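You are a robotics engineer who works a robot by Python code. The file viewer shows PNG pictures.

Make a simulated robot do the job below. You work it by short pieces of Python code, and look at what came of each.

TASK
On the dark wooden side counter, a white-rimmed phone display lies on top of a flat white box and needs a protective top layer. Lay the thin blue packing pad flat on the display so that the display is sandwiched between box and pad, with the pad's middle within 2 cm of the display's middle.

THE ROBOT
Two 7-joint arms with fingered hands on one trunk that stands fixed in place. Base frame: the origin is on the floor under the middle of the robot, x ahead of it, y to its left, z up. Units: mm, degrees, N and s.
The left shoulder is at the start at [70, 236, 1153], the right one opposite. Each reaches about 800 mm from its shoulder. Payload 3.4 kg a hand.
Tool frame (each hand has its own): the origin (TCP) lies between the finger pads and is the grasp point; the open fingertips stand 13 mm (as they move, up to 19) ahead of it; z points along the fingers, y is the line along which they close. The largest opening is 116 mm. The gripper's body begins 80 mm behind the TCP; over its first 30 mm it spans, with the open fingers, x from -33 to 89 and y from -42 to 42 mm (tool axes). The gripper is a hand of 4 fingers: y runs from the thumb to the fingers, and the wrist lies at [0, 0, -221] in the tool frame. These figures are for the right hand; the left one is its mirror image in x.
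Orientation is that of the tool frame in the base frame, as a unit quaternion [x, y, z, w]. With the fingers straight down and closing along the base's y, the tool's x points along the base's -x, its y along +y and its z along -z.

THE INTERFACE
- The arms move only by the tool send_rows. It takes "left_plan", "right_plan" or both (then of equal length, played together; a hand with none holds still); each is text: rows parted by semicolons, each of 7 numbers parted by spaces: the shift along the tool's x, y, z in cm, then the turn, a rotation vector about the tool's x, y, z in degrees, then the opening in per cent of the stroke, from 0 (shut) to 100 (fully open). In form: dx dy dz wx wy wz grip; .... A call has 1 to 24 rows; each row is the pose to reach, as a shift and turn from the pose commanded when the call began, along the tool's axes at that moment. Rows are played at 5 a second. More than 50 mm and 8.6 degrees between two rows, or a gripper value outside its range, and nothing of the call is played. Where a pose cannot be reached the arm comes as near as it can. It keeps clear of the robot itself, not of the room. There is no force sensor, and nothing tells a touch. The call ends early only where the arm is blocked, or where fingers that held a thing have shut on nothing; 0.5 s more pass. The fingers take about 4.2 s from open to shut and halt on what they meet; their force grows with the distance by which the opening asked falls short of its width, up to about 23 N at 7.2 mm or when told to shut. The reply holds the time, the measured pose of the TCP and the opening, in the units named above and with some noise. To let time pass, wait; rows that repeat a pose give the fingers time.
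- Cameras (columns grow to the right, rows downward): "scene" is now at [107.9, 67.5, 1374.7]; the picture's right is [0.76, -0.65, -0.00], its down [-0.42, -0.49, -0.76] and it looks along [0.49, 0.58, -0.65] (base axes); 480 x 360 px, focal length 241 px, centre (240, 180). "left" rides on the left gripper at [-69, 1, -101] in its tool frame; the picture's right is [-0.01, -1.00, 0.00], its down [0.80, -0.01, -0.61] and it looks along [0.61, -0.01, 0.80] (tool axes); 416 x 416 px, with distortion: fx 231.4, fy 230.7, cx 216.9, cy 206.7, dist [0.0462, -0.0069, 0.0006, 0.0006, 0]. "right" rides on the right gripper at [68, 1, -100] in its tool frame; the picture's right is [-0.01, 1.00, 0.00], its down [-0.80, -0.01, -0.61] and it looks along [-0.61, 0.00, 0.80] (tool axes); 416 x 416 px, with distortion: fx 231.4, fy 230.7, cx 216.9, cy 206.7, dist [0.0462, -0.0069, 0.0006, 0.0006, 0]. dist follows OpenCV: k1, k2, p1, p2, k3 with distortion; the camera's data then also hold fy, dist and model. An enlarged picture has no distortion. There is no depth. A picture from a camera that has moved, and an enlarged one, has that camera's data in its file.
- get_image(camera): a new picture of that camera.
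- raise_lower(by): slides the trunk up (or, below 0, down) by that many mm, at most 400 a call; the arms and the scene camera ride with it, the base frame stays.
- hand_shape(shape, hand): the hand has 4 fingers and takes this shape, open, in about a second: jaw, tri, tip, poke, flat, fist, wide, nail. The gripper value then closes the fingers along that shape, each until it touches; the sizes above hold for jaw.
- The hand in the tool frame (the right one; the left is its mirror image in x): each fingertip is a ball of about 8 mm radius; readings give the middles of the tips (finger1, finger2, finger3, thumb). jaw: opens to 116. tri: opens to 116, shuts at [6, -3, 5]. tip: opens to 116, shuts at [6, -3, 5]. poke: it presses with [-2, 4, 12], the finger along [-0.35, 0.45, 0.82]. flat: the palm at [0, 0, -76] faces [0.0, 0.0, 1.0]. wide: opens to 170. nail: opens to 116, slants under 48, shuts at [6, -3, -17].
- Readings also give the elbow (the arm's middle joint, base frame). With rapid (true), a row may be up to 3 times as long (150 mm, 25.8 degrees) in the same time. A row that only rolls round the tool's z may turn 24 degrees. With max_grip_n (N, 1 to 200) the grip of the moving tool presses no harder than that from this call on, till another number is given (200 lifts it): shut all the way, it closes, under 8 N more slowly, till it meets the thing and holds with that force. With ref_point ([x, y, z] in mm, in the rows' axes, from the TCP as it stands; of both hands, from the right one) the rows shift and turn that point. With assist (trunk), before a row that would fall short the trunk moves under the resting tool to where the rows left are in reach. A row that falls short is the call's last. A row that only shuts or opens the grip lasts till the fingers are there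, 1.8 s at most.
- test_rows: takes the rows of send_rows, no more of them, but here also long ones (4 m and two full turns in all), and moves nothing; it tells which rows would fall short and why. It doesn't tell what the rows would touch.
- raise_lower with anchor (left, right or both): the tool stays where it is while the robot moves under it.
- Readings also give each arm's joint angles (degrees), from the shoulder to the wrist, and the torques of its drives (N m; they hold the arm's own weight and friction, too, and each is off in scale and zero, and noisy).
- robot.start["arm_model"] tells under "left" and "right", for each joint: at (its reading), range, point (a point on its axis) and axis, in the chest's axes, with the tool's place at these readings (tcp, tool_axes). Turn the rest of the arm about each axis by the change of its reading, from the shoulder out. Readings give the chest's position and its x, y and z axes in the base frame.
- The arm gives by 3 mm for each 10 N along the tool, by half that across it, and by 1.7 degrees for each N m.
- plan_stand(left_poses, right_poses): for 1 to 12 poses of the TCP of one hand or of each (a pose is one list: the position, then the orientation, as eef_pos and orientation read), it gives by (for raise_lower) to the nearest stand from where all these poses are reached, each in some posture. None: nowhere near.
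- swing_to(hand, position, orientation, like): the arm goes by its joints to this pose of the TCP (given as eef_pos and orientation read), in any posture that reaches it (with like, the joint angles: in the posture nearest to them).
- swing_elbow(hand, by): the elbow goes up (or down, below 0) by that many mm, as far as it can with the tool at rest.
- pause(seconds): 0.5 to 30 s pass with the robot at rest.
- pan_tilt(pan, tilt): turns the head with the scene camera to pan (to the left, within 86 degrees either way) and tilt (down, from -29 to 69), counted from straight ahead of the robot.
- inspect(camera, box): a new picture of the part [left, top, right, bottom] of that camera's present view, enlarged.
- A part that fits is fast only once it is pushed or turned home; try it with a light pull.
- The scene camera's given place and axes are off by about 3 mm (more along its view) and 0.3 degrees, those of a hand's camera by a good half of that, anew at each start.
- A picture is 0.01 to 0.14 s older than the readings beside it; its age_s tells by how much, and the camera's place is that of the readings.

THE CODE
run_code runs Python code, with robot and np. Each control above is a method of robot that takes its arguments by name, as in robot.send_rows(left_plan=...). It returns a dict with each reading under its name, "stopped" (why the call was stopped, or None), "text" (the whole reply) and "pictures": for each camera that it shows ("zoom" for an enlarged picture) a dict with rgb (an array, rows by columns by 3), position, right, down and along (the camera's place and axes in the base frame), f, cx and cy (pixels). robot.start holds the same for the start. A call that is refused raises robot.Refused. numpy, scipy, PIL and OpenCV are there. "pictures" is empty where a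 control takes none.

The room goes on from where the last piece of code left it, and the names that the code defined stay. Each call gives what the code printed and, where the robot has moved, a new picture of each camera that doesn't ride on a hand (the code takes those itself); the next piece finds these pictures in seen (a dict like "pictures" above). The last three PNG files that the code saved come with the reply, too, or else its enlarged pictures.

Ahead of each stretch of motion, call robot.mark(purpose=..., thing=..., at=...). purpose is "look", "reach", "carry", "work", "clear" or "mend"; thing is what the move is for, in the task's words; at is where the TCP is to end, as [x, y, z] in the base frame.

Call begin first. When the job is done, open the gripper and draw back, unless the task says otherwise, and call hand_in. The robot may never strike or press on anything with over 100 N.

Request:
begin()

```text
The code runs in /workdir/runs/start0.
time_s: 0.0
left_eef_pos: [319.2, 468.3, 968.4]
left_orientation: [0.001, 1.0, -0.001, 0.0]
left_opening: 115.7
left_shape: jaw
left_fingertips: [[-18.4, 66.2, 5.1], [18.5, 65.6, 5.3], [19.8, -66.1, 4.8], [-18.6, -66.8, 4.4]]
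left_joint angles: [33.7, 119.8, -42.4, 119.6, -70.5, 74.3, -81.8]
left_joint torques: [3.54, 7.15, 5.18, -2.07, 0.01, -0.03, -0.03]
left_elbow: [20.1, 482.5, 1264.8]
right_eef_pos: [532.1, 42.4, 961.3]
right_orientation: [0.0, 1.0, -0.001, 0.0]
right_opening: 116.0
right_shape: jaw
right_fingertips: [[19.6, 66.1, 5.2], [-18.5, 65.6, 5.4], [-19.4, -65.8, 5.0], [19.8, -65.5, 4.7]]
right_joint angles: [87.9, -2.2, -79.6, 55.7, -97.7, 97.3, 147.2]
right_joint torques: [12.71, -0.7, 4.72, 0.3, -0.1, 0.13, -0.12]
right_elbow: [342.9, -199.8, 1148.7]
trunk travel left (down, up): [-660.0, 280.0]
chest position: [2.6, 2.5, 1153.2]
chest axes: [[1.0, 0.0, -0.0023], [0.0, 1.0, -0.0018], [0.0023, 0.0018, 1.0]]
head pan, tilt: [49.8, 40.1]
at 0 s; pictures: scene
```

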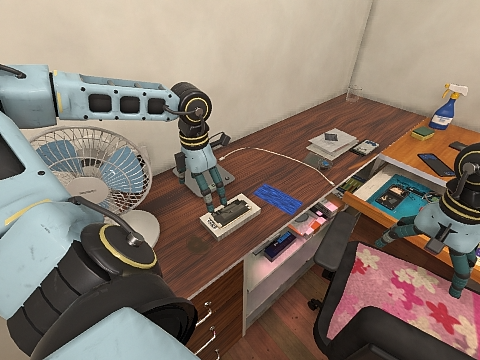

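```python
from PIL import Image
print(robot.start.keys())
print(robot.start['arm_model'])
def save(p,name,s=1):
    im=Image.fromarray(p['rgb'].astype(np.uint8))
    if s!=1: im=im.resize((int(im.width*s),int(im.height*s)),Image.LANCZOS)
    im.save(name)
def meta(p): return {k:v for k,v in p.items() if k!='rgb'}
z1=robot.inspect(camera='scene',box=[190,160,320,260])['pictures']['zoom']
print(meta(z1),z1['rgb'].shape)
save(z1,'z1.png')
l0=robot.get_image(camera='left')['pictures']['left']
print(meta(l0))
save(l0,'l0.png',2)
s0=robot.get_image(camera='scene')['pictures']['scene']
save(s0,'s0.png',2.5)
print(meta(s0))
```

```text
dict_keys(['stopped', 'text', 'time_s', 'left_eef_pos', 'left_orientation', 'left_opening', 'left_shape', 'left_fingertips', 'left_joint angles', 'left_joint torques', 'left_elbow', 'right_eef_pos', 'right_orientation', 'right_opening', 'right_shape', 'right_fingertips', 'right_joint angles', 'right_joint torques', 'right_elbow', 'trunk travel left (down, up)', 'chest position', 'chest axes', 'head pan, tilt', 'pictures', 'arm_model'])
{'left': {'at': [33.73, 119.84, -42.35, 119.61, -70.49, 74.26, -81.79], 'range': [[-66.0, 170.0], [-23.0, 147.0], [-147.0, 147.0], [2.0, 144.0], [-164.0, 164.0], [-115.0, 115.0], [-172.0, 172.0]], 'point': [[67.4, 167.1, 0.6], [67.4, 234.0, 0.7], [44.6, 305.1, 34.7], [18.5, 480.6, 112.0], [117.5, 493.7, 95.3], [314.3, 465.5, 39.9], [314.5, 465.6, -15.1]], 'axis': [[0.0, -1.0, -0.0018], [0.8304, -0.001, 0.5571], [0.2772, -0.8667, -0.4148], [-0.2023, 0.3694, -0.907], [-0.9536, 0.1367, 0.2684], [0.1427, 0.9898, 0.0031], [-0.0034, -0.0026, 1.0]], 'slides': [False, False, False, False, False, False, False], 'tcp': [315.0, 466.1, -181.5], 'tool_axes': [[-1.0, -0.0001, -0.0034], [-0.0001, 1.0, 0.0026], [0.0034, 0.0026, -1.0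]]}, 'right': {'at': [87.91, -2.19, -79.63, 55.75, -97.7, 97.34, 147.24], 'range': [[-66.0, 170.0], [-23.0, 147.0], [-147.0, 147.0], [2.0, 144.0], [-164.0, 164.0], [-115.0, 115.0], [-172.0, 172.0]], 'point': [[67.4, -171.3, -0.1], [67.4, -238.2, -0.2], [149.3, -235.1, -3.0], [339.6, -199.6, -4.3], [415.9, -133.6, 4.8], [526.5, 38.5, 32.1], [526.7, 38.6, -22.9]], 'axis': [[0.0, -1.0, -0.0018], [-0.0341, 0.0018, -0.9994], [0.9987, 0.0382, -0.034], [0.0404, -0.1816, 0.9825], [0.5362, 0.8337, 0.132], [-0.841, 0.5411, -0.0018], [0.0038, 0.0026, -1.0]], 'slides': [False, False, False, False, False, False, False], 'tcp': [527.4, 39.1, -189.4], 'tool_axes': [[-1.0, 0.0, -0.0038], [0.0, 1.0, 0.0026], [0.0038, 0.0026, -1.0]]}}
{'position': array([ 107.9,   67.5, 1374.7]), 'right': array([ 7.640e-01, -6.452e-01, -6.000e-04]), 'down': array([-0.4172, -0.4933, -0.7633]), 'along': array([ 0.4922,  0.5834, -0.6461]), 'f': 866.2, 'cx': 186.0, 'cy': 72.0, 'age_s': 0.021} (360, 480, 3)
{'position': array([ 388.3,  469.2, 1068.8]), 'right': array([ 9.3e-03, -1.0e+00,  7.0e-04]), 'down': array([-0.7943, -0.007 ,  0.6076]), 'along': array([-0.6075, -0.0062, -0.7943]), 'f': 231.4, 'cx': 216.9, 'cy': 206.7, 'fy': 230.7, 'dist': array([ 0.0462, -0.0069,  0.0006,  0.0006,  0.    ]), 'model': 'radial', 'age_s': 0.043}
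{'position': array([ 107.9,   67.5, 1374.7]), 'right': array([ 7.640e-01, -6.452e-01, -6.000e-04]), 'down': array([-0.4172, -0.4933, -0.7633]), 'along': array([ 0.4922,  0.5834, -0.6461]), 'f': 240.6, 'cx': 240.0, 'cy': 180.0, 'age_s': 0.021}
at 0 s; pictures: z1.png, l0.png, s0.png
```

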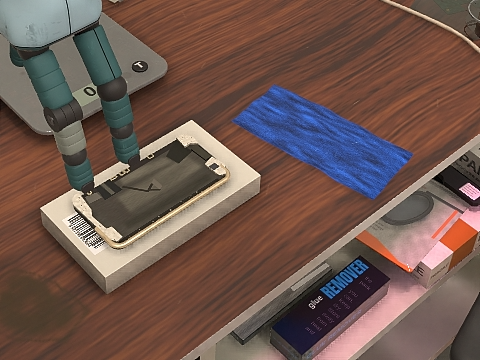

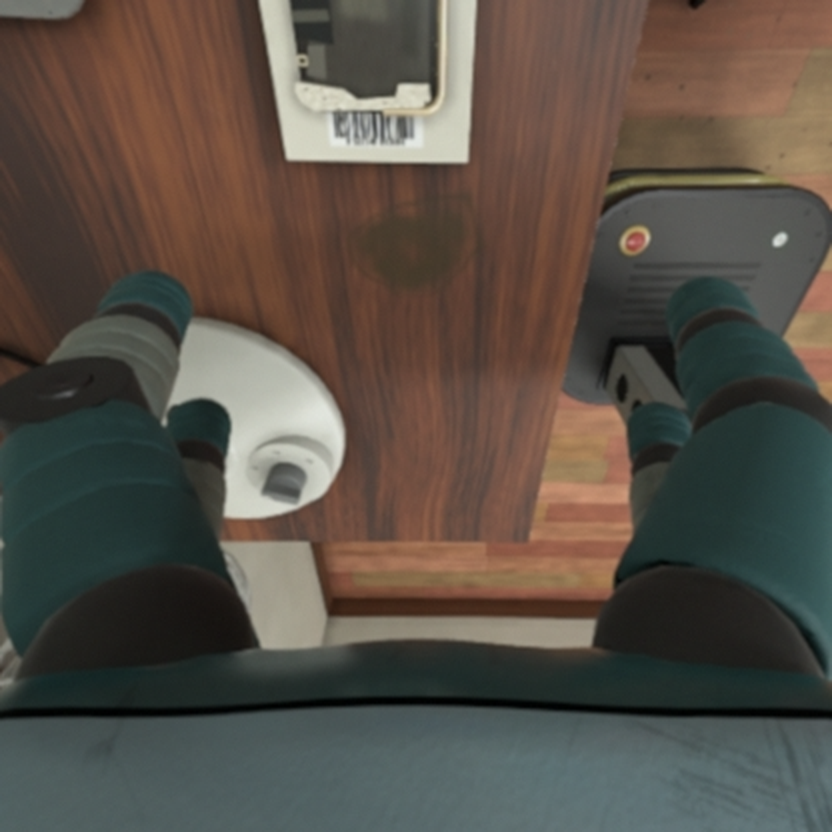

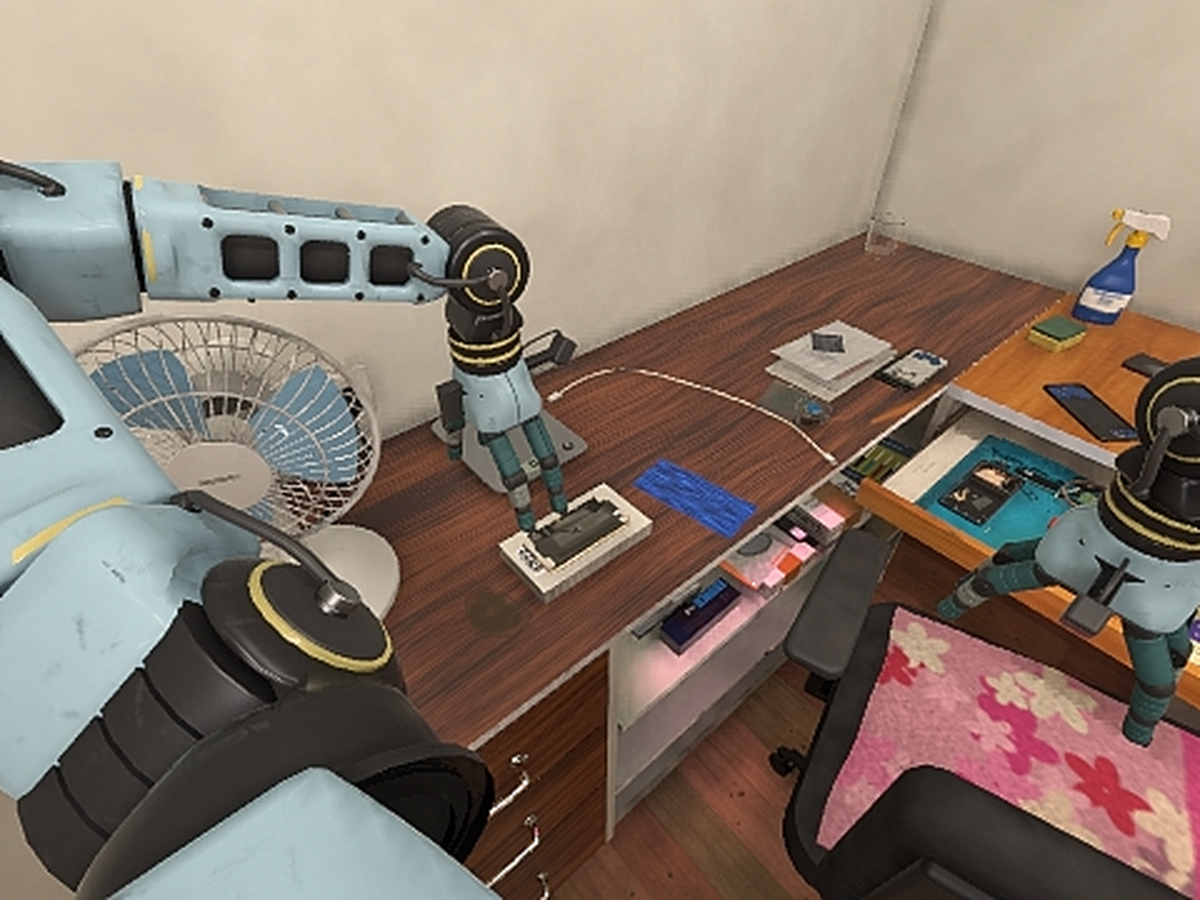

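```python
z2=robot.inspect(camera='scene',box=[245,172,315,224])['pictures']['zoom']
print(meta(z2),z2['rgb'].shape)
save(z2,'z2.png',2.5)
z3=robot.inspect(camera='scene',box=[194,187,268,243])['pictures']['zoom']
print(meta(z3),z3['rgb'].shape)
save(z3,'z3.png',2.5)
r0=robot.get_image(camera='right')['pictures']['right']
print(meta(r0))
save(r0,'r0.png',2)
```

```text
{'position': array([ 107.9,   67.5, 1374.7]), 'right': array([ 7.640e-01, -6.452e-01, -6.000e-04]), 'down': array([-0.4172, -0.4933, -0.7633]), 'along': array([ 0.4922,  0.5834, -0.6461]), 'f': 1649.8, 'cx': -34.3, 'cy': 56.6, 'age_s': 0.021} (360, 480, 3)
{'position': array([ 107.9,   67.5, 1374.7]), 'right': array([ 7.640e-01, -6.452e-01, -6.000e-04]), 'down': array([-0.4172, -0.4933, -0.7633]), 'along': array([ 0.4922,  0.5834, -0.6461]), 'f': 1546.7, 'cx': 297.9, 'cy': -45.0, 'age_s': 0.021} (360, 480, 3)
{'position': array([ 463.3,   43.5, 1062.5]), 'right': array([ 0.0099,  1.    , -0.0016]), 'down': array([ 0.7952, -0.0069,  0.6064]), 'along': array([ 0.6063, -0.0072, -0.7952]), 'f': 231.4, 'cx': 216.9, 'cy': 206.7, 'fy': 230.7, 'dist': array([ 0.0462, -0.0069,  0.0006,  0.0006,  0.    ]), 'model': 'radial', 'age_s': 0.021}
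at 0 s; pictures: z2.png, z3.png, r0.png
```

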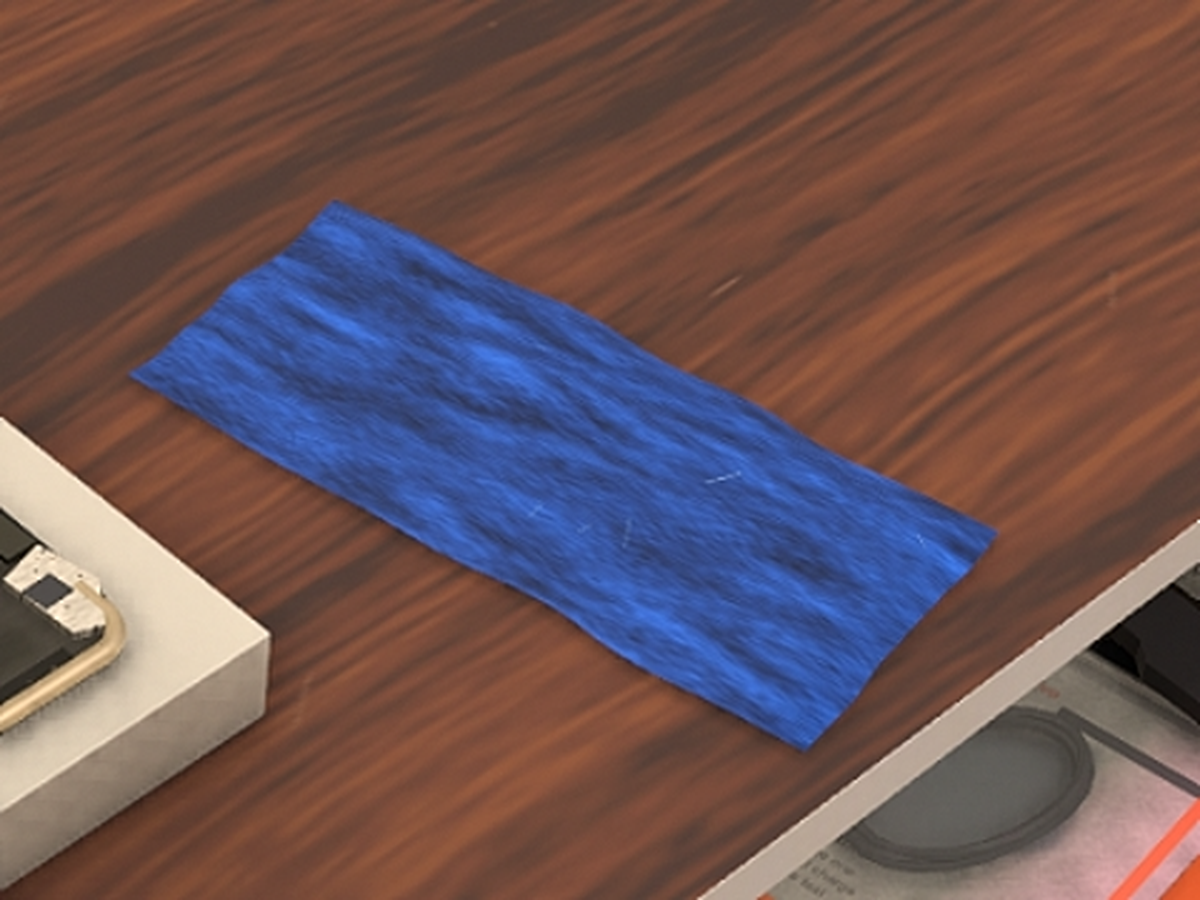

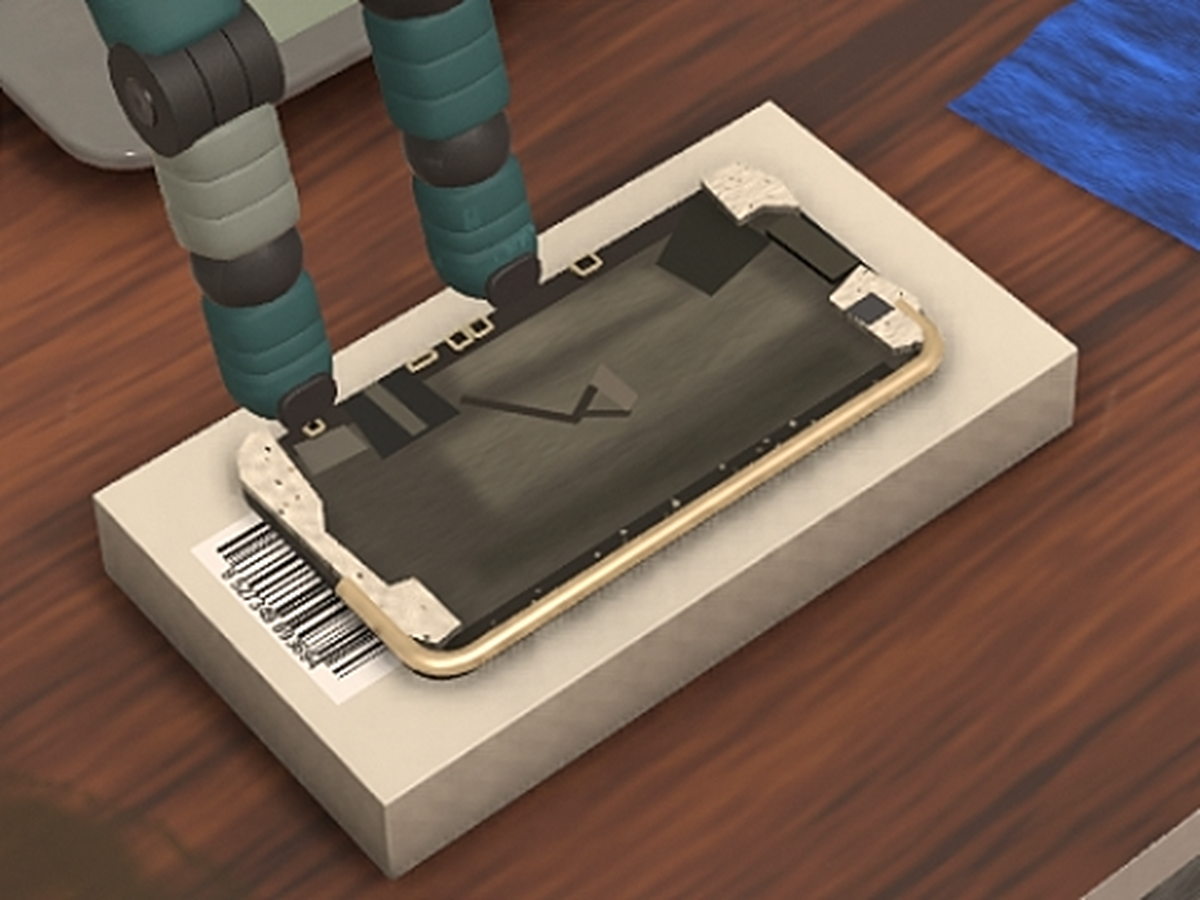

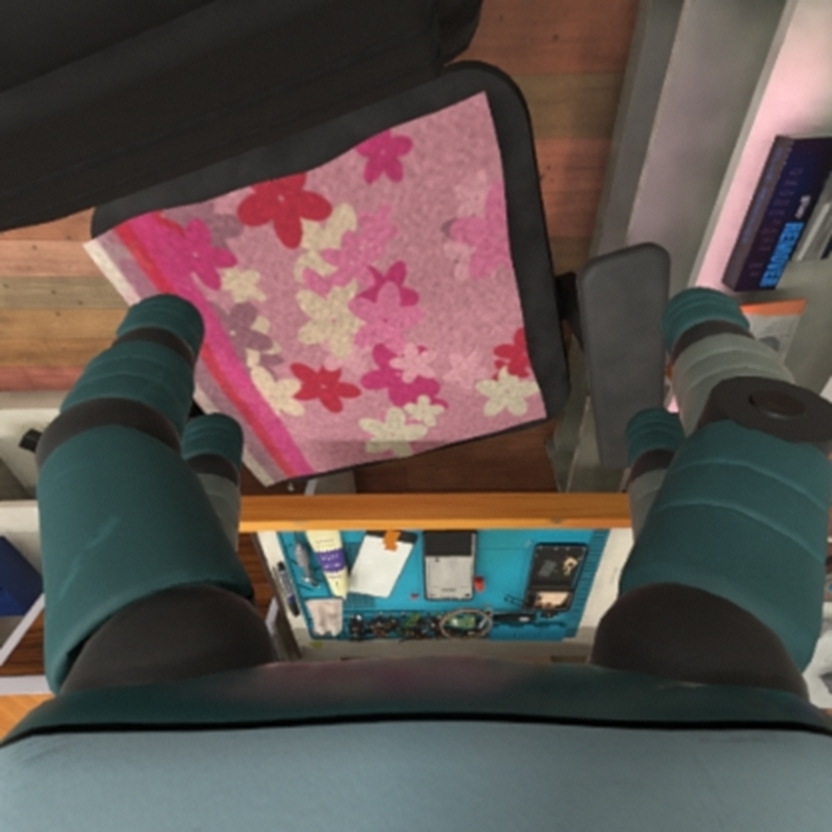

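```python
import cv2
from scipy.spatial.transform import Rotation as Rot
def ray(p,u,v,s=1):
    u=u/s; v=v/s   # continuous coords (pixel edge origin)
    if 'dist' in p and p.get('dist') is not None:
        K=np.array([[p['f'],0,p['cx']],[0,p.get('fy',p['f']),p['cy']],[0,0,1]])
        x,y=cv2.undistortPoints(np.array([[[u,v]]],float),K,np.array(p['dist'])).ravel()
    else:
        x=(u-p['cx'])/p['f']; y=(v-p['cy'])/p['f']
    d=x*np.array(p['right'])+y*np.array(p['down'])+np.array(p['along'])
    return np.array(p['position'],float),d/np.linalg.norm(d)
def onz(p,u,v,z,s=1):
    o,d=ray(p,u,v,s); return o+d*(z-o[2])/d[2]
def tri(rays):
    A=np.zeros((3,3));b=np.zeros(3)
    for o,d in rays:
        M=np.eye(3)-np.outer(d,d);A+=M;b+=M@o
    x=np.linalg.solve(A,b)
    return x,[round(float(np.linalg.norm(np.cross(x-o,d))),2) for o,d in rays]
def proj(p,X,s=1):
    X=np.array(X,float)-p['position']
    x=X@p['right']/(X@p['along']);y=X@p['down']/(X@p['along'])
    if p.get('dist') is not None:
        k1,k2,p1,p2,k3=p['dist'];r2=x*x+y*y;f=1+k1*r2+k2*r2*r2
        x,y=x*f+2*p1*x*y+p2*(r2+2*x*x),y*f+p1*(r2+2*y*y)+2*p2*x*y
    return np.array([p['cx']+p['f']*x,p['cy']+p.get('fy',p['f'])*y])*s
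np.set_printoptions(precision=2,suppress=True)
print(tri([ray(z3,93,496,2.5),ray(l0,286,160,2)]))
print(tri([ray(z3,386,805,2.5),ray(l0,469,163,2)]))
zl=robot.inspect(camera='left',box=[120,0,250,100])['pictures']['zoom']
print(meta(zl),zl['rgb'].shape)
save(zl,'zl.png',2.5)
```

```text
(array([341.26, 550.74, 773.18]), [0.81, 0.81])
(array([341.16, 448.79, 775.62]), [0.25, 0.25])
{'position': array([ 388.3,  469.2, 1068.8]), 'right': array([ 0.01, -1.  ,  0.  ]), 'down': array([-0.79, -0.01,  0.61]), 'along': array([-0.61, -0.01, -0.79]), 'f': 750.5, 'cx': 309.6, 'cy': 682.3, 'age_s': 0.043} (416, 416, 3)
at 0 s; pictures: zl.png
```

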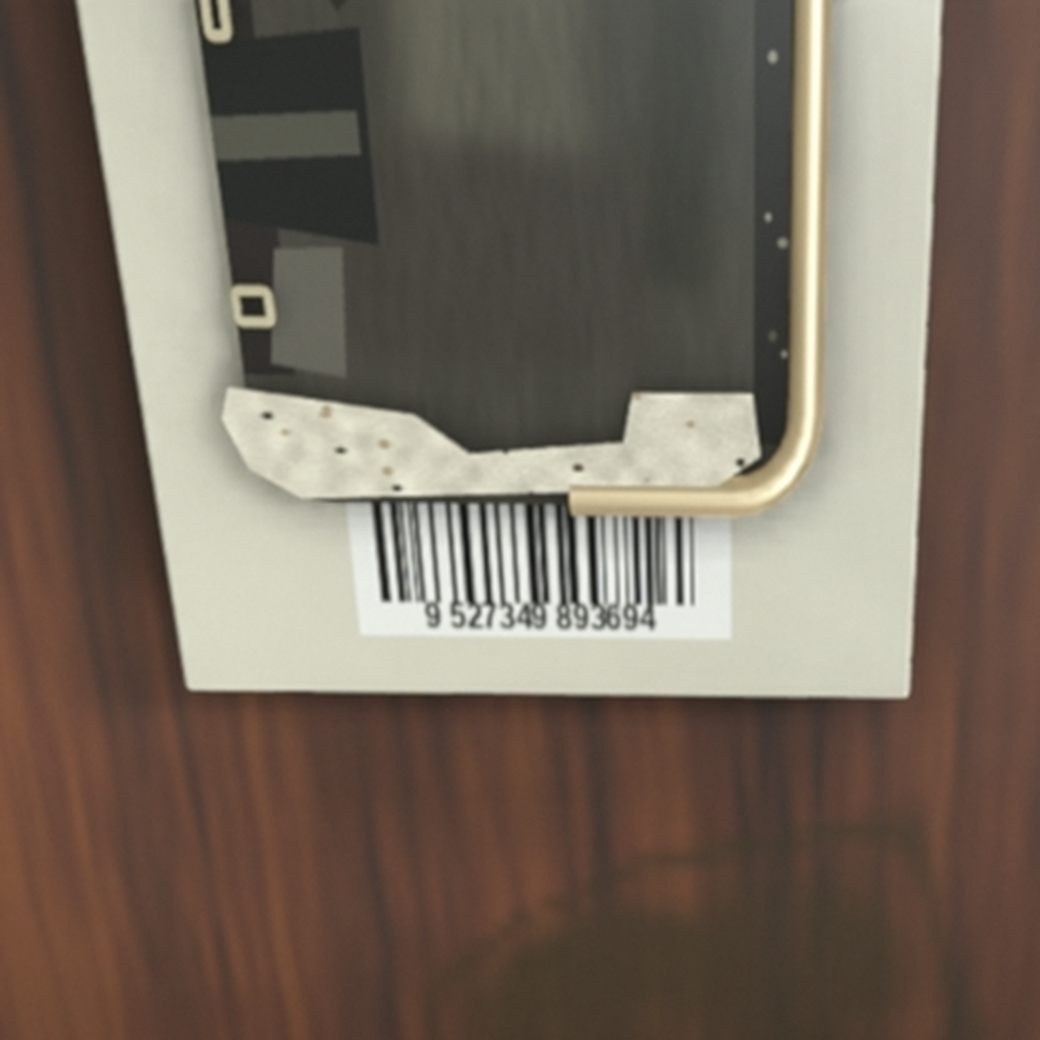

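```python
for a,b in [((93,496),(187,689)),((386,805),(909,697)),((339,704),(731,639)),((191,546),(360,635)),((315,428),(253,306)),((414,577),(632,393)),((460,622),(752,393))]:
    print(tri([ray(z3,*a,2.5),ray(zl,*b,2.5)]))
zb=775
B=[onz(z3,*a,zb,2.5) for a in [(93,496),(386,805),(1078,349),(769,99)]]
print(np.array(B))
for z in [755,750,745,740]:
    print(z,onz(z3,391,879,z,2.5),onz(z3,1073,424,z,2.5),onz(z3,106,574,z,2.5))
zc=748
P=np.array([onz(z2,*a,zc,2.5) for a in [(131,375),(334,200),(998,533),(807,750)]])
print(P,P.mean(0),[np.linalg.norm(P[i]-P[(i+1)%4]) for i in range(4)])
print('edge',onz(z2,697,899,zc,2.5),onz(z2,1199,520,zc,2.5))
for a in [(236,462),(262,425),(428,668),(945,352),(740,160),(700,182)]:
    print(onz(z3,*a,781,2.5))
```

```text
(array([341.36, 550.42, 773.28]), [0.55, 0.55])
(array([341.43, 449.45, 774.69]), [0.37, 0.37])
(array([348.35, 474.28, 774.77]), [0.41, 0.41])
(array([348.44, 525.07, 775.21]), [0.46, 0.46])
(array([384.66, 533.53, 776.83]), [0.61, 0.61])
(array([376.01, 486.73, 779.38]), [0.2, 0.2])
(array([376.09, 471.61, 779.74]), [0.1, 0.1])
[[340.99 548.53 775.  ]
 [341.59 449.01 775.  ]
 [521.32 448.93 775.  ]
 [521.3  549.08 775.  ]]
755 [340.04 447.33 755.  ] [519.22 446.7  755.  ] [339.38 545.17 755.  ]
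750 [341.91 450.39 750.  ] [522.54 449.76 750.  ] [341.25 549.02 750.  ]
745 [343.79 453.46 745.  ] [525.86 452.81 745.  ] [343.12 552.88 745.  ]
740 [345.66 456.52 740.  ] [529.18 455.87 740.  ] [344.98 556.73 740.  ]
[[570.4  541.67 748.  ]
 [645.93 554.7  748.  ]
 [677.6  387.55 748.  ]
 [600.13 373.87 748.  ]] [623.52 464.45 748.  ] [np.float64(76.64798785444862), np.float64(170.11629909931074), np.float64(78.6746341099475), np.float64(170.41317326941112)]
edge [554.63 362.64 748.  ] [713.22 362.47 748.  ]
[365.65 532.65 781.  ]
[375.35 537.47 781.  ]
[364.19 465.72 781.  ]
[495.47 462.37 781.  ]
[499.68 533.57 781.  ]
[488.61 533.96 781.  ]
at 0 s; pictures: none, as the robot has not moved
```

```python
from scipy.spatial.transform import Slerp
R0=Rot.from_quat([0,1,0,0])
def Rdown(yaw): return Rot.from_euler('z',yaw,degrees=True)*R0
cmd={'p':np.array(robot.start['left_eef_pos'],float),'R':Rot.from_quat(robot.start['left_orientation']),'g':100.}
def rows(poses,base=None):
    base=base or cmd
    out=[]
    for p,R,g in poses:
        d=base['R'].inv().apply(np.array(p,float)-base['p'])/10
        w=(base['R'].inv()*R).as_rotvec(degrees=True)
        out.append(' '.join('%.3f'%v for v in [*d,*w,g]))
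    return '; '.join(out)
for yaw,y2 in [(-79.6,0),(100.4,0),(100.4,179)]:
    r=robot.test_rows(left_plan=rows([((622,462,860),Rdown(yaw),80),((622,462,763),Rdown(yaw),80),((622,462,860),Rdown(yaw),80),((431,499,860),Rdown(y2),80),((431,499,795),Rdown(y2),80)]))
    print(yaw,y2,r['text'])
zc=751
P=np.array([onz(z2,*a,zc+1,2.5) for a in [(131,375),(334,200),(998,533),(807,750)]])
print(P,P.mean(0))
za=robot.inspect(camera='scene',box=[280,196,310,219])['pictures']['zoom']
save(za,'za.png',2)
zb_=robot.inspect(camera='scene',box=[250,180,280,203])['pictures']['zoom']
save(zb_,'zb.png',2)
```

```text
-79.6 0 left hand would fall short: row 1, 2, 3, 4 (row 1: joint 7 at its end (1 is at the shoulder); short by 31.0 mm and 8.0 degrees; another posture of the arm reaches the last pose; with assist the robot looks for a place from which the rows are in reach)
left fingertips at the last pose, as now bent (base frame): [[449.0, 566.0, 791.0], [411.0, 566.0, 791.0], [411.0, 434.0, 791.0], [449.0, 434.0, 791.0]]
100.4 0 left hand would fall short: row 1, 2, 3, 4 (row 1: the arm is stretched; short by 23.0 mm and 7.0 degrees; another posture of the arm reaches the last pose; with assist the robot looks for a place from which the rows are in reach)
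left fingertips at the last pose, as now bent (base frame): [[449.0, 566.0, 791.0], [411.0, 566.0, 791.0], [411.0, 434.0, 791.0], [449.0, 434.0, 791.0]]
100.4 179 left hand would fall short: row 1, 2, 3, 4 (row 1: the arm is stretched; short by 23.0 mm and 7.0 degrees; another posture of the arm reaches the last pose; with assist the robot looks for a place from which the rows are in reach)
left fingertips at the last pose, as now bent (base frame): [[410.0, 434.0, 791.0], [448.0, 434.0, 791.0], [450.0, 566.0, 791.0], [412.0, 566.0, 791.0]]
[[567.45 538.64 752.  ]
 [642.5  551.59 752.  ]
 [673.97 385.51 752.  ]
 [596.99 371.91 752.  ]] [620.23 461.91 752.  ]
at 0 s; pictures: scene, za.png, zb.png
```

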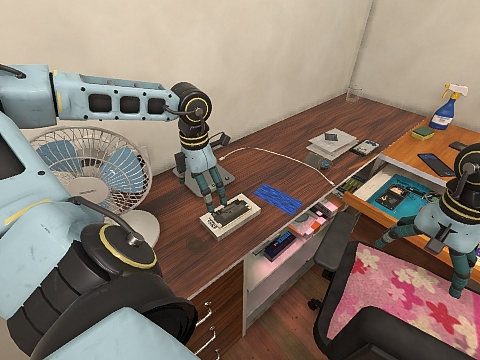

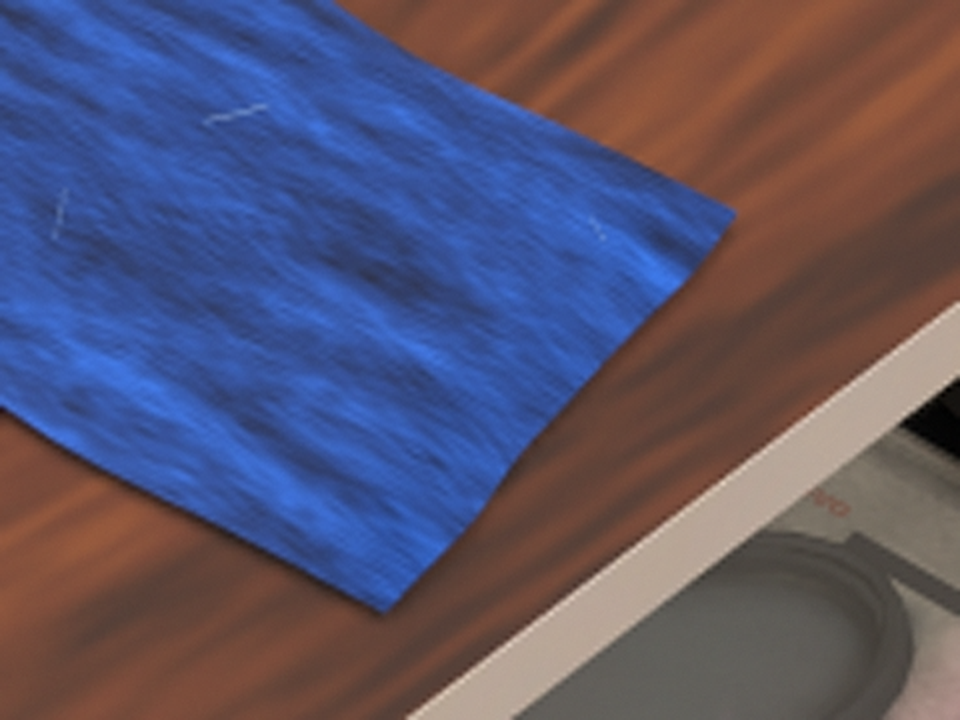

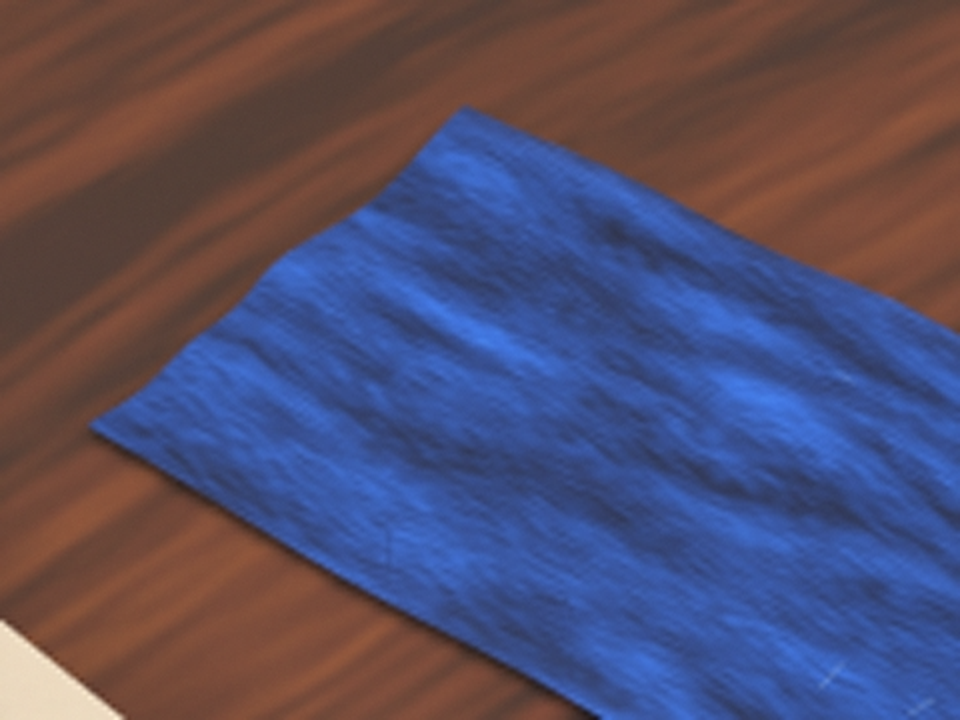

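```python
# chair back top corner, armrest
print('armrest',tri([ray(s0,790,655,2.5),ray(r0,665,250,2)]))
for z in [700,750,800,850,900,950]:
    print(z,'scene',onz(s0,930,768,z,2.5),onz(s0,1199,832,z,2.5),'right',onz(r0,440,65,z,2),onz(r0,0,228,z,2))
for y in [520,560,600,640]:
    o,d=ray(s0,210,318,2.5);print('fan top',o+d*(y-o[1])/d[1]); o,d=ray(s0,382,440,2.5);print('fan right',o+d*(y-o[1])/d[1])
print('fan base',onz(l0,345,440,765,2),onz(l0,200,318,765,2))
def Rt(yaw,tilt):
    # lean about the tool's x so that the wrist comes toward the robot (yaw near 90)
    return Rdown(yaw)*Rot.from_euler('x',tilt,degrees=True)
print(Rt(100.4,10).as_matrix())
for t in [6,8,10,12]:
    r=robot.test_rows(left_plan=rows([((619,468,945),Rt(100.4,t),20)]))
    print(t,r['text'])
print(robot.plan_stand(left_poses=[[619,468,764,*Rt(100.4,10).as_quat()],[595,330,760,*Rt(90,0).as_quat()],[376,499,790,*Rt(0,0).as_quat()]])['text'])
```

```text
armrest (array([603.26, 248.2 , 624.91]), [7.22, 7.22])
700 scene [551.79  47.34 700.  ] [ 697.1  -154.57  700.  ] right [468.79  46.61 700.  ] [ 564.99 -276.76  700.  ]
750 scene [518.9   48.83 750.  ] [ 653.43 -138.11  750.  ] right [468.03  46.18 750.  ] [ 550.96 -232.59  750.  ]
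800 scene [486.    50.33 800.  ] [ 609.77 -121.65  800.  ] right [467.27  45.76 800.  ] [ 536.94 -188.41  800.  ]
850 scene [453.11  51.82 850.  ] [ 566.11 -105.2   850.  ] right [466.52  45.33 850.  ] [ 522.91 -144.24  850.  ]
900 scene [420.21  53.32 900.  ] [522.44 -88.74 900.  ] right [465.76  44.9  900.  ] [ 508.89 -100.06  900.  ]
950 scene [387.32  54.81 950.  ] [478.78 -72.28 950.  ] right [465.    44.47 950.  ] [494.86 -55.89 950.  ]
fan top [ 143.93  520.   1179.75]
fan right [ 229.73  520.   1027.59]
fan top [ 147.12  560.   1162.52]
fan right [240.5 560.  996.9]
fan top [ 150.31  600.   1145.29]
fan right [251.27 600.   966.22]
fan top [ 153.49  640.   1128.06]
fan right [262.04 640.   935.54]
fan base [126.3  543.19 765.  ] [239.61 632.72 765.  ]
[[ 0.18 -0.97  0.17]
 [-0.98 -0.18  0.03]
 [ 0.   -0.17 -0.98]]
6 every row is in reach
left fingertips at the last pose, as now bent (base frame): [[551.0, 476.0, 934.0], [558.0, 438.0, 934.0], [687.0, 462.0, 948.0], [680.0, 500.0, 948.0]]
8 every row is in reach
left fingertips at the last pose, as now bent (base frame): [[551.0, 476.0, 932.0], [558.0, 439.0, 932.0], [687.0, 462.0, 950.0], [680.0, 500.0, 950.0]]
10 every row is in reach
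left fingertips at the last pose, as now bent (base frame): [[552.0, 476.0, 930.0], [559.0, 439.0, 930.0], [686.0, 462.0, 952.0], [679.0, 500.0, 953.0]]
12 every row is in reach
left fingertips at the last pose, as now bent (base frame): [[552.0, 476.0, 927.0], [559.0, 439.0, 927.0], [686.0, 462.0, 955.0], [679.0, 500.0, 955.0]]
by: None
at 0 s; pictures: scene
```

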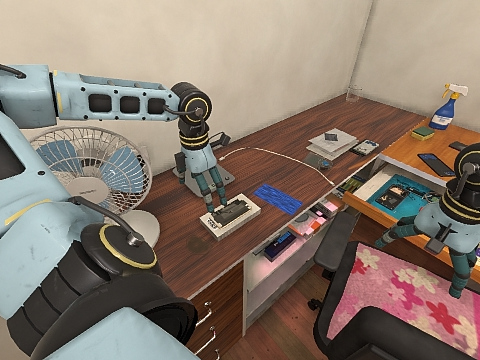

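```python
def ease(n,a=0.22):
    t=np.linspace(0,1,n*50+1); v=np.clip(np.minimum(t,1-t)/a,0,1); s=np.cumsum(v); s=(s-s[0])/(s[-1]-s[0])
    return s[50::50]
def line(p1,R1,g1,n,start=None,a=0.22,ctrl=None):
    st=start or cmd
    sl=Slerp([0,1],Rot.concatenate([st['R'],R1]))
    out=[]
    for i,s in enumerate(ease(n,a)):
        s=min(s,1.)
        if ctrl is None: p=st['p']+(np.array(p1,float)-st['p'])*s
        else: p=(1-s)**2*st['p']+2*s*(1-s)*np.array(ctrl,float)+s*s*np.array(p1,float)
        out.append((p,sl(s),st['g']+(g1-st['g'])*(i+1)/n))
    return out
log=[]
def show(r):
    p=np.array(r['left_eef_pos']);R=Rot.from_quat(r['left_orientation'])
    print('stopped',r['stopped'],'t',r['time_s'],'pos',p,'err',p-cmd['p'],'rot err',(R*cmd['R'].inv()).as_rotvec(degrees=True),'open',r['left_opening'])
    print(' tips tool',r['left_fingertips'])
    print(' tips base',(p+R.apply(r['left_fingertips'])).round(1).tolist())
    print(' q',r['left_joint angles'],'tau',r['left_joint torques'],'elbow',r['left_elbow'],'chest',r['chest position'])
def go(poses,**kw):
    r=robot.send_rows(left_plan=rows(poses),**kw)
    if r['stopped'] is None:
        cmd['p'],cmd['R'],cmd['g']=np.array(poses[-1][0],float),poses[-1][1],poses[-1][2]
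    else: print(r['text'])
    log.append(r); show(r); return r
Rp=Rt(100.3,15)
pre=np.array([606,460,830.])
path=line(pre,Rp,35,17,ctrl=[520,462,940])
t=robot.test_rows(left_plan=rows(path+[((619,462,771),Rp,35),((575,440,764),Rt(90,0),35),((575,330,760),Rt(90,0),35)]))
print(t['text'])
if 'every row is in reach' in t['text']:
    robot.mark(purpose='reach',thing='thin blue packing pad',at=[619,462,772])
    r=go(path)
    l1=robot.get_image(camera='left')['pictures']['left']; save(l1,'l1.png',2.5); print(meta(l1))
```

```text
every row is in reach
left fingertips at the last pose, as now bent (base frame): [[508.0, 350.0, 756.0], [508.0, 312.0, 756.0], [640.0, 312.0, 756.0], [640.0, 350.0, 756.0]]
stopped None t 5.0 pos [605.3 462.9 831.5] err [-0.7  2.9  1.5] rot err [-0.05  0.15 -0.08] open 40.1
 tips tool [[-19.7, 27.6, 4.9], [19.6, 27.4, 5.9], [19.1, -27.8, 5.1], [-18.9, -28.5, 4.4]]
 tips base [[576.8, 477.8, 819.7], [584.2, 439.2, 818.8], [636.4, 449.1, 833.7], [630.2, 486.6, 834.5]]
 q [48.3, 42.8, -29.2, 58.3, -132.1, 81.3, 7.2] tau [13.17, 4.28, 3.75, 4.05, -0.02, -0.14, 0.05] elbow [243.6, 411.2, 1032.7] chest [3.8, 2.0, 1153.2]
{'position': array([566. , 524.3, 926.5]), 'right': array([0.95, 0.18, 0.26]), 'down': array([-0.01, -0.81,  0.59]), 'along': array([ 0.31, -0.56, -0.77]), 'f': 231.4, 'cx': 216.9, 'cy': 206.7, 'fy': 230.7, 'dist': array([ 0.05, -0.01,  0.  ,  0.  ,  0.  ]), 'model': 'radial', 'age_s': 0.017}
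at 5 s; pictures: scene, l1.png
```

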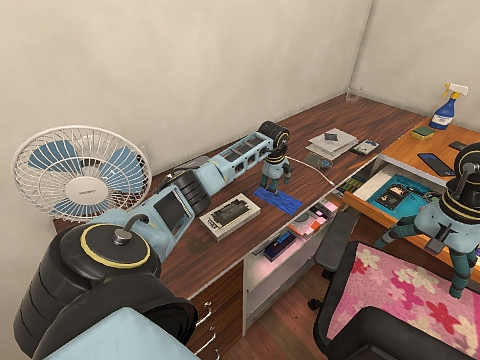

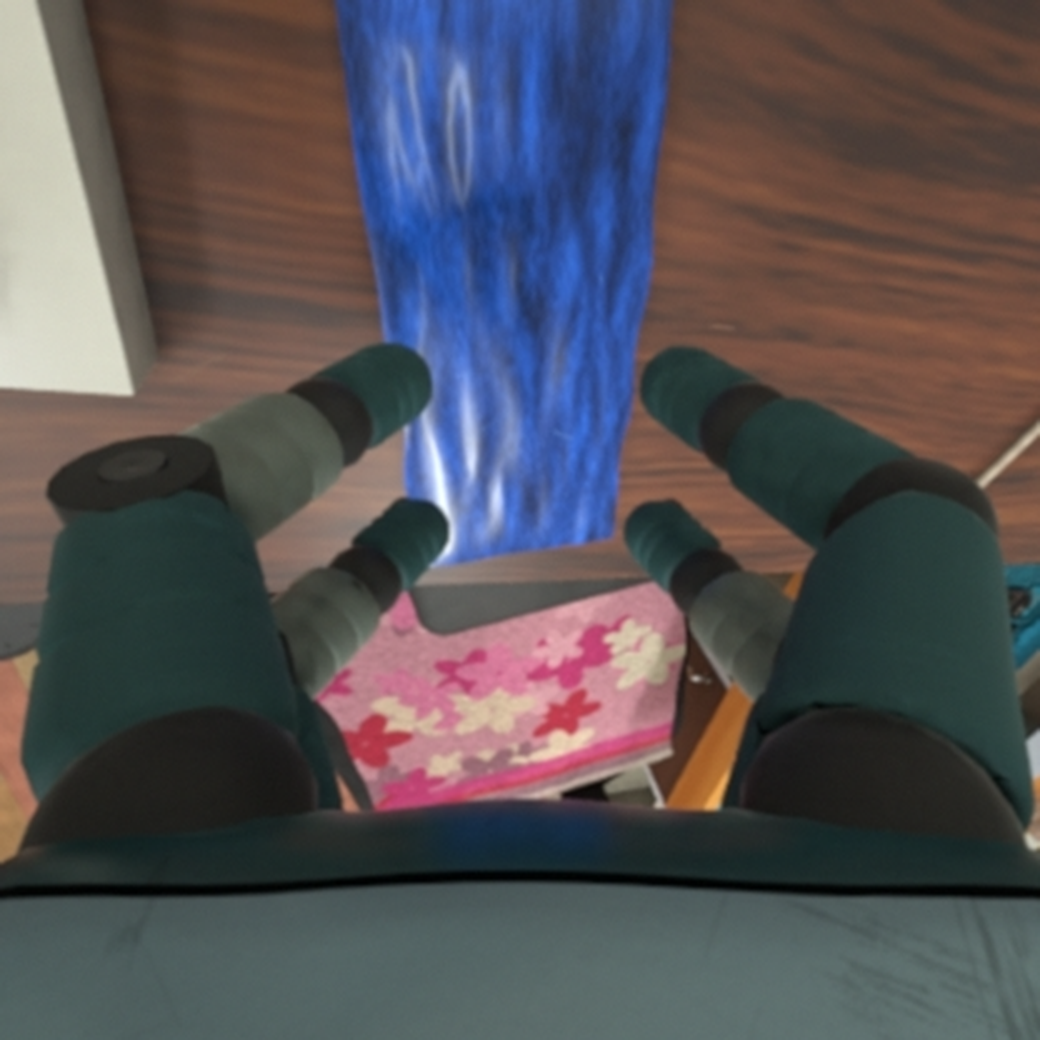

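```python
a1=robot.inspect(camera='left',box=[200,115,315,230])['pictures']['zoom']; save(a1,'a1.png',2.5)
a2=robot.inspect(camera='left',box=[20,90,110,180])['pictures']['zoom']; save(a2,'a2.png',2.5)
a3=robot.inspect(camera='scene',box=[240,160,320,220])['pictures']['zoom']; save(a3,'a3.png',2.5)
print(tri([ray(l1,720,326,2.5),ray(z2,726,287,2.5)]))
print(tri([ray(l1,563,437,2.5),ray(z2,724,477,2.5)]))
print(tri([ray(l1,612,538,2.5),ray(z2,998,533,2.5)]))
print(tri([ray(l1,134,394,2.5),ray(z2,270,633,2.5)]))
print(tri([ray(l1,157,356,2.5),ray(z2,265,714,2.5)]))
```

```text
(array([689.39, 475.21, 749.15]), [1.48, 1.48])
(array([638.98, 432.47, 754.23]), [1.41, 1.41])
(array([671.53, 384.94, 752.8 ]), [1.29, 1.29])
(array([519.21, 449.79, 775.87]), [2.13, 2.13])
(array([519.18, 449.76, 752.27]), [2.43, 2.43])
at 5 s; pictures: a1.png, a2.png, a3.png
```

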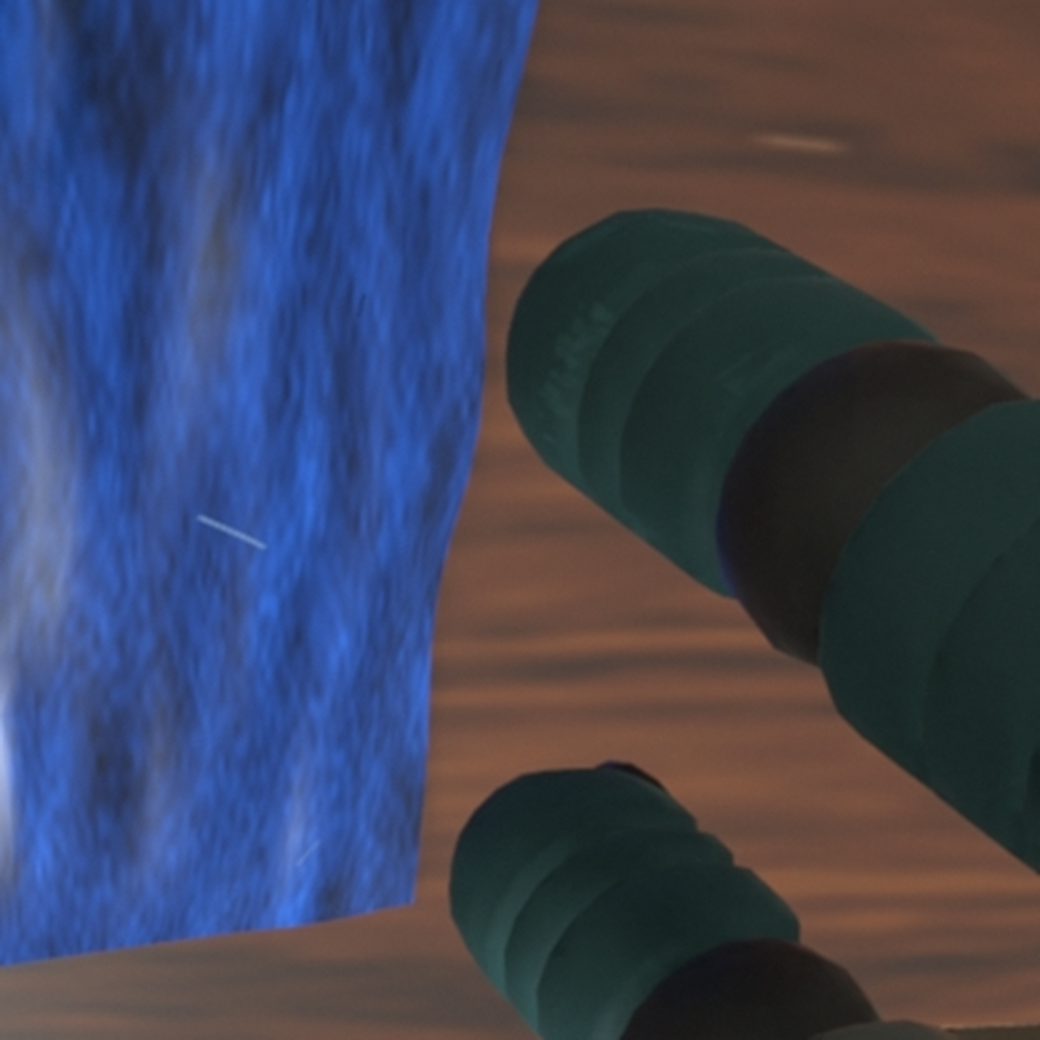

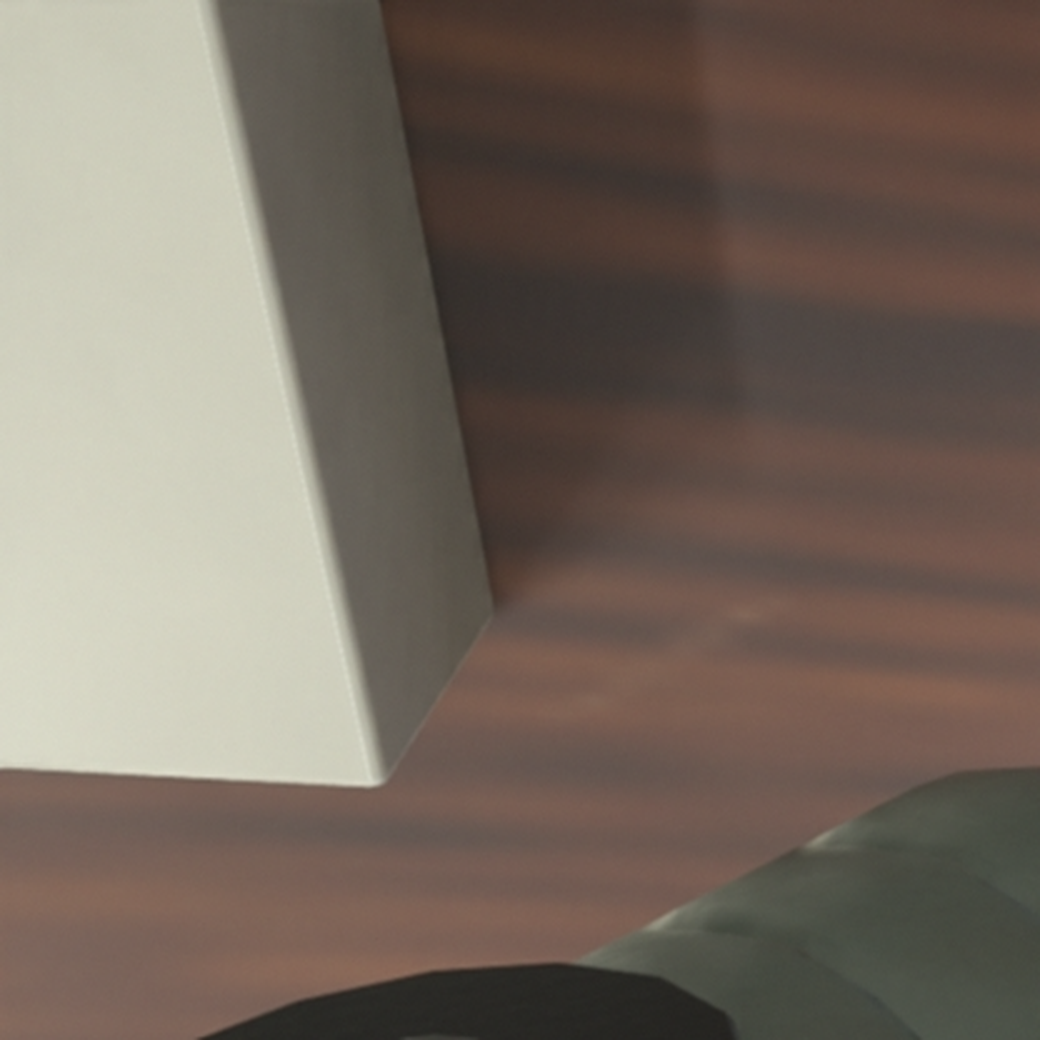

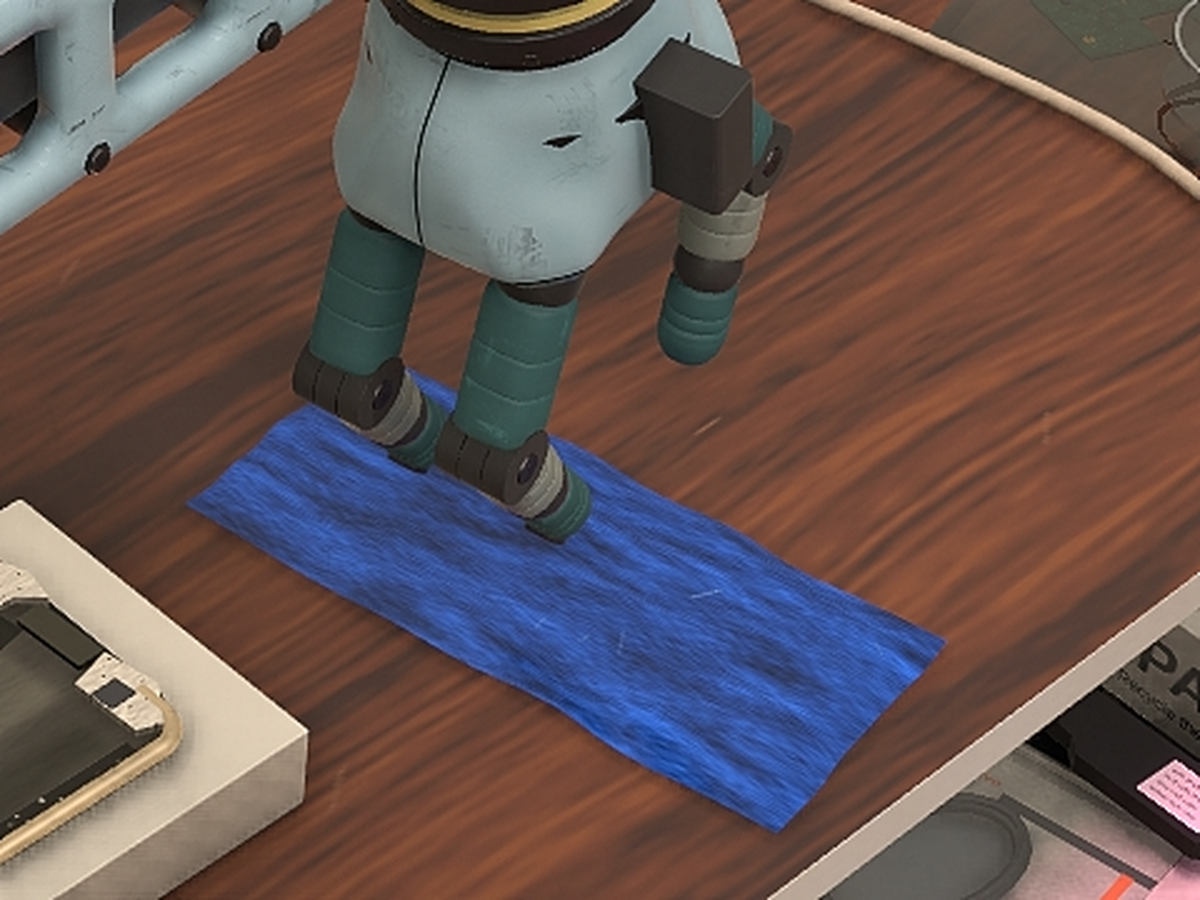

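```python
print('table scratch',tri([ray(a1,803,143,2.5),ray(a3,708,426,2.5)]))
print('table scratch2',tri([ray(a2,745,615,2.5),ray(a3,341,772,2.5)]))
print('pad scratch',tri([ray(a1,199,517,2.5),ray(a3,691,598,2.5)]),tri([ray(a1,265,547,2.5),ray(a3,720,591,2.5)]))
print('pad scratch2',tri([ray(a1,308,853,2.5),ray(a3,878,647,2.5)]))
print('pad corner',tri([ray(a1,414,902,2.5),ray(a3,945,641,2.5)]))
print('box top',tri([ray(a2,383,786,2.5),ray(a3,308,729,2.5)]))
print('box bottom',tri([ray(a2,493,615,2.5),ray(a3,304,799,2.5)]))
def ortho(p,z,x0,x1,y0,y1,k=4):
    xs=np.arange(x0,x1,1/k);ys=np.arange(y1,y0,-1/k)
    X,Y=np.meshgrid(xs,ys);Pn=np.stack([X,Y,np.full_like(X,z)],-1).reshape(-1,3)
    uv=proj(p,Pn).T.reshape(*X.shape,2).astype(np.float32)-0.5
    return cv2.remap(p['rgb'].astype(np.uint8),uv[...,0],uv[...,1],cv2.INTER_CUBIC)
Image.fromarray(np.hstack([ortho(z2,750,540,720,340,570,3),ortho(l1,750,540,720,340,570,3)])).save('o.png')
```

```text
table scratch (array([689.85, 475.24, 749.36]), [1.11, 1.11])
table scratch2 (array([532.35, 450.44, 751.94]), [2.0, 2.0])
pad scratch (array([635.56, 434.17, 753.43]), [1.47, 1.47]) (array([643.02, 431.22, 753.33]), [1.29, 1.29])
pad scratch2 (array([656.42, 393.65, 754.24]), [1.4, 1.4])
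pad corner (array([672.  , 385.36, 752.65]), [1.1, 1.1])
box top (array([519.21, 449.72, 776.25]), [2.05, 2.05])
box bottom (array([519.37, 449.6 , 752.9 ]), [2.19, 2.19])
at 5 s; pictures: o.png
```

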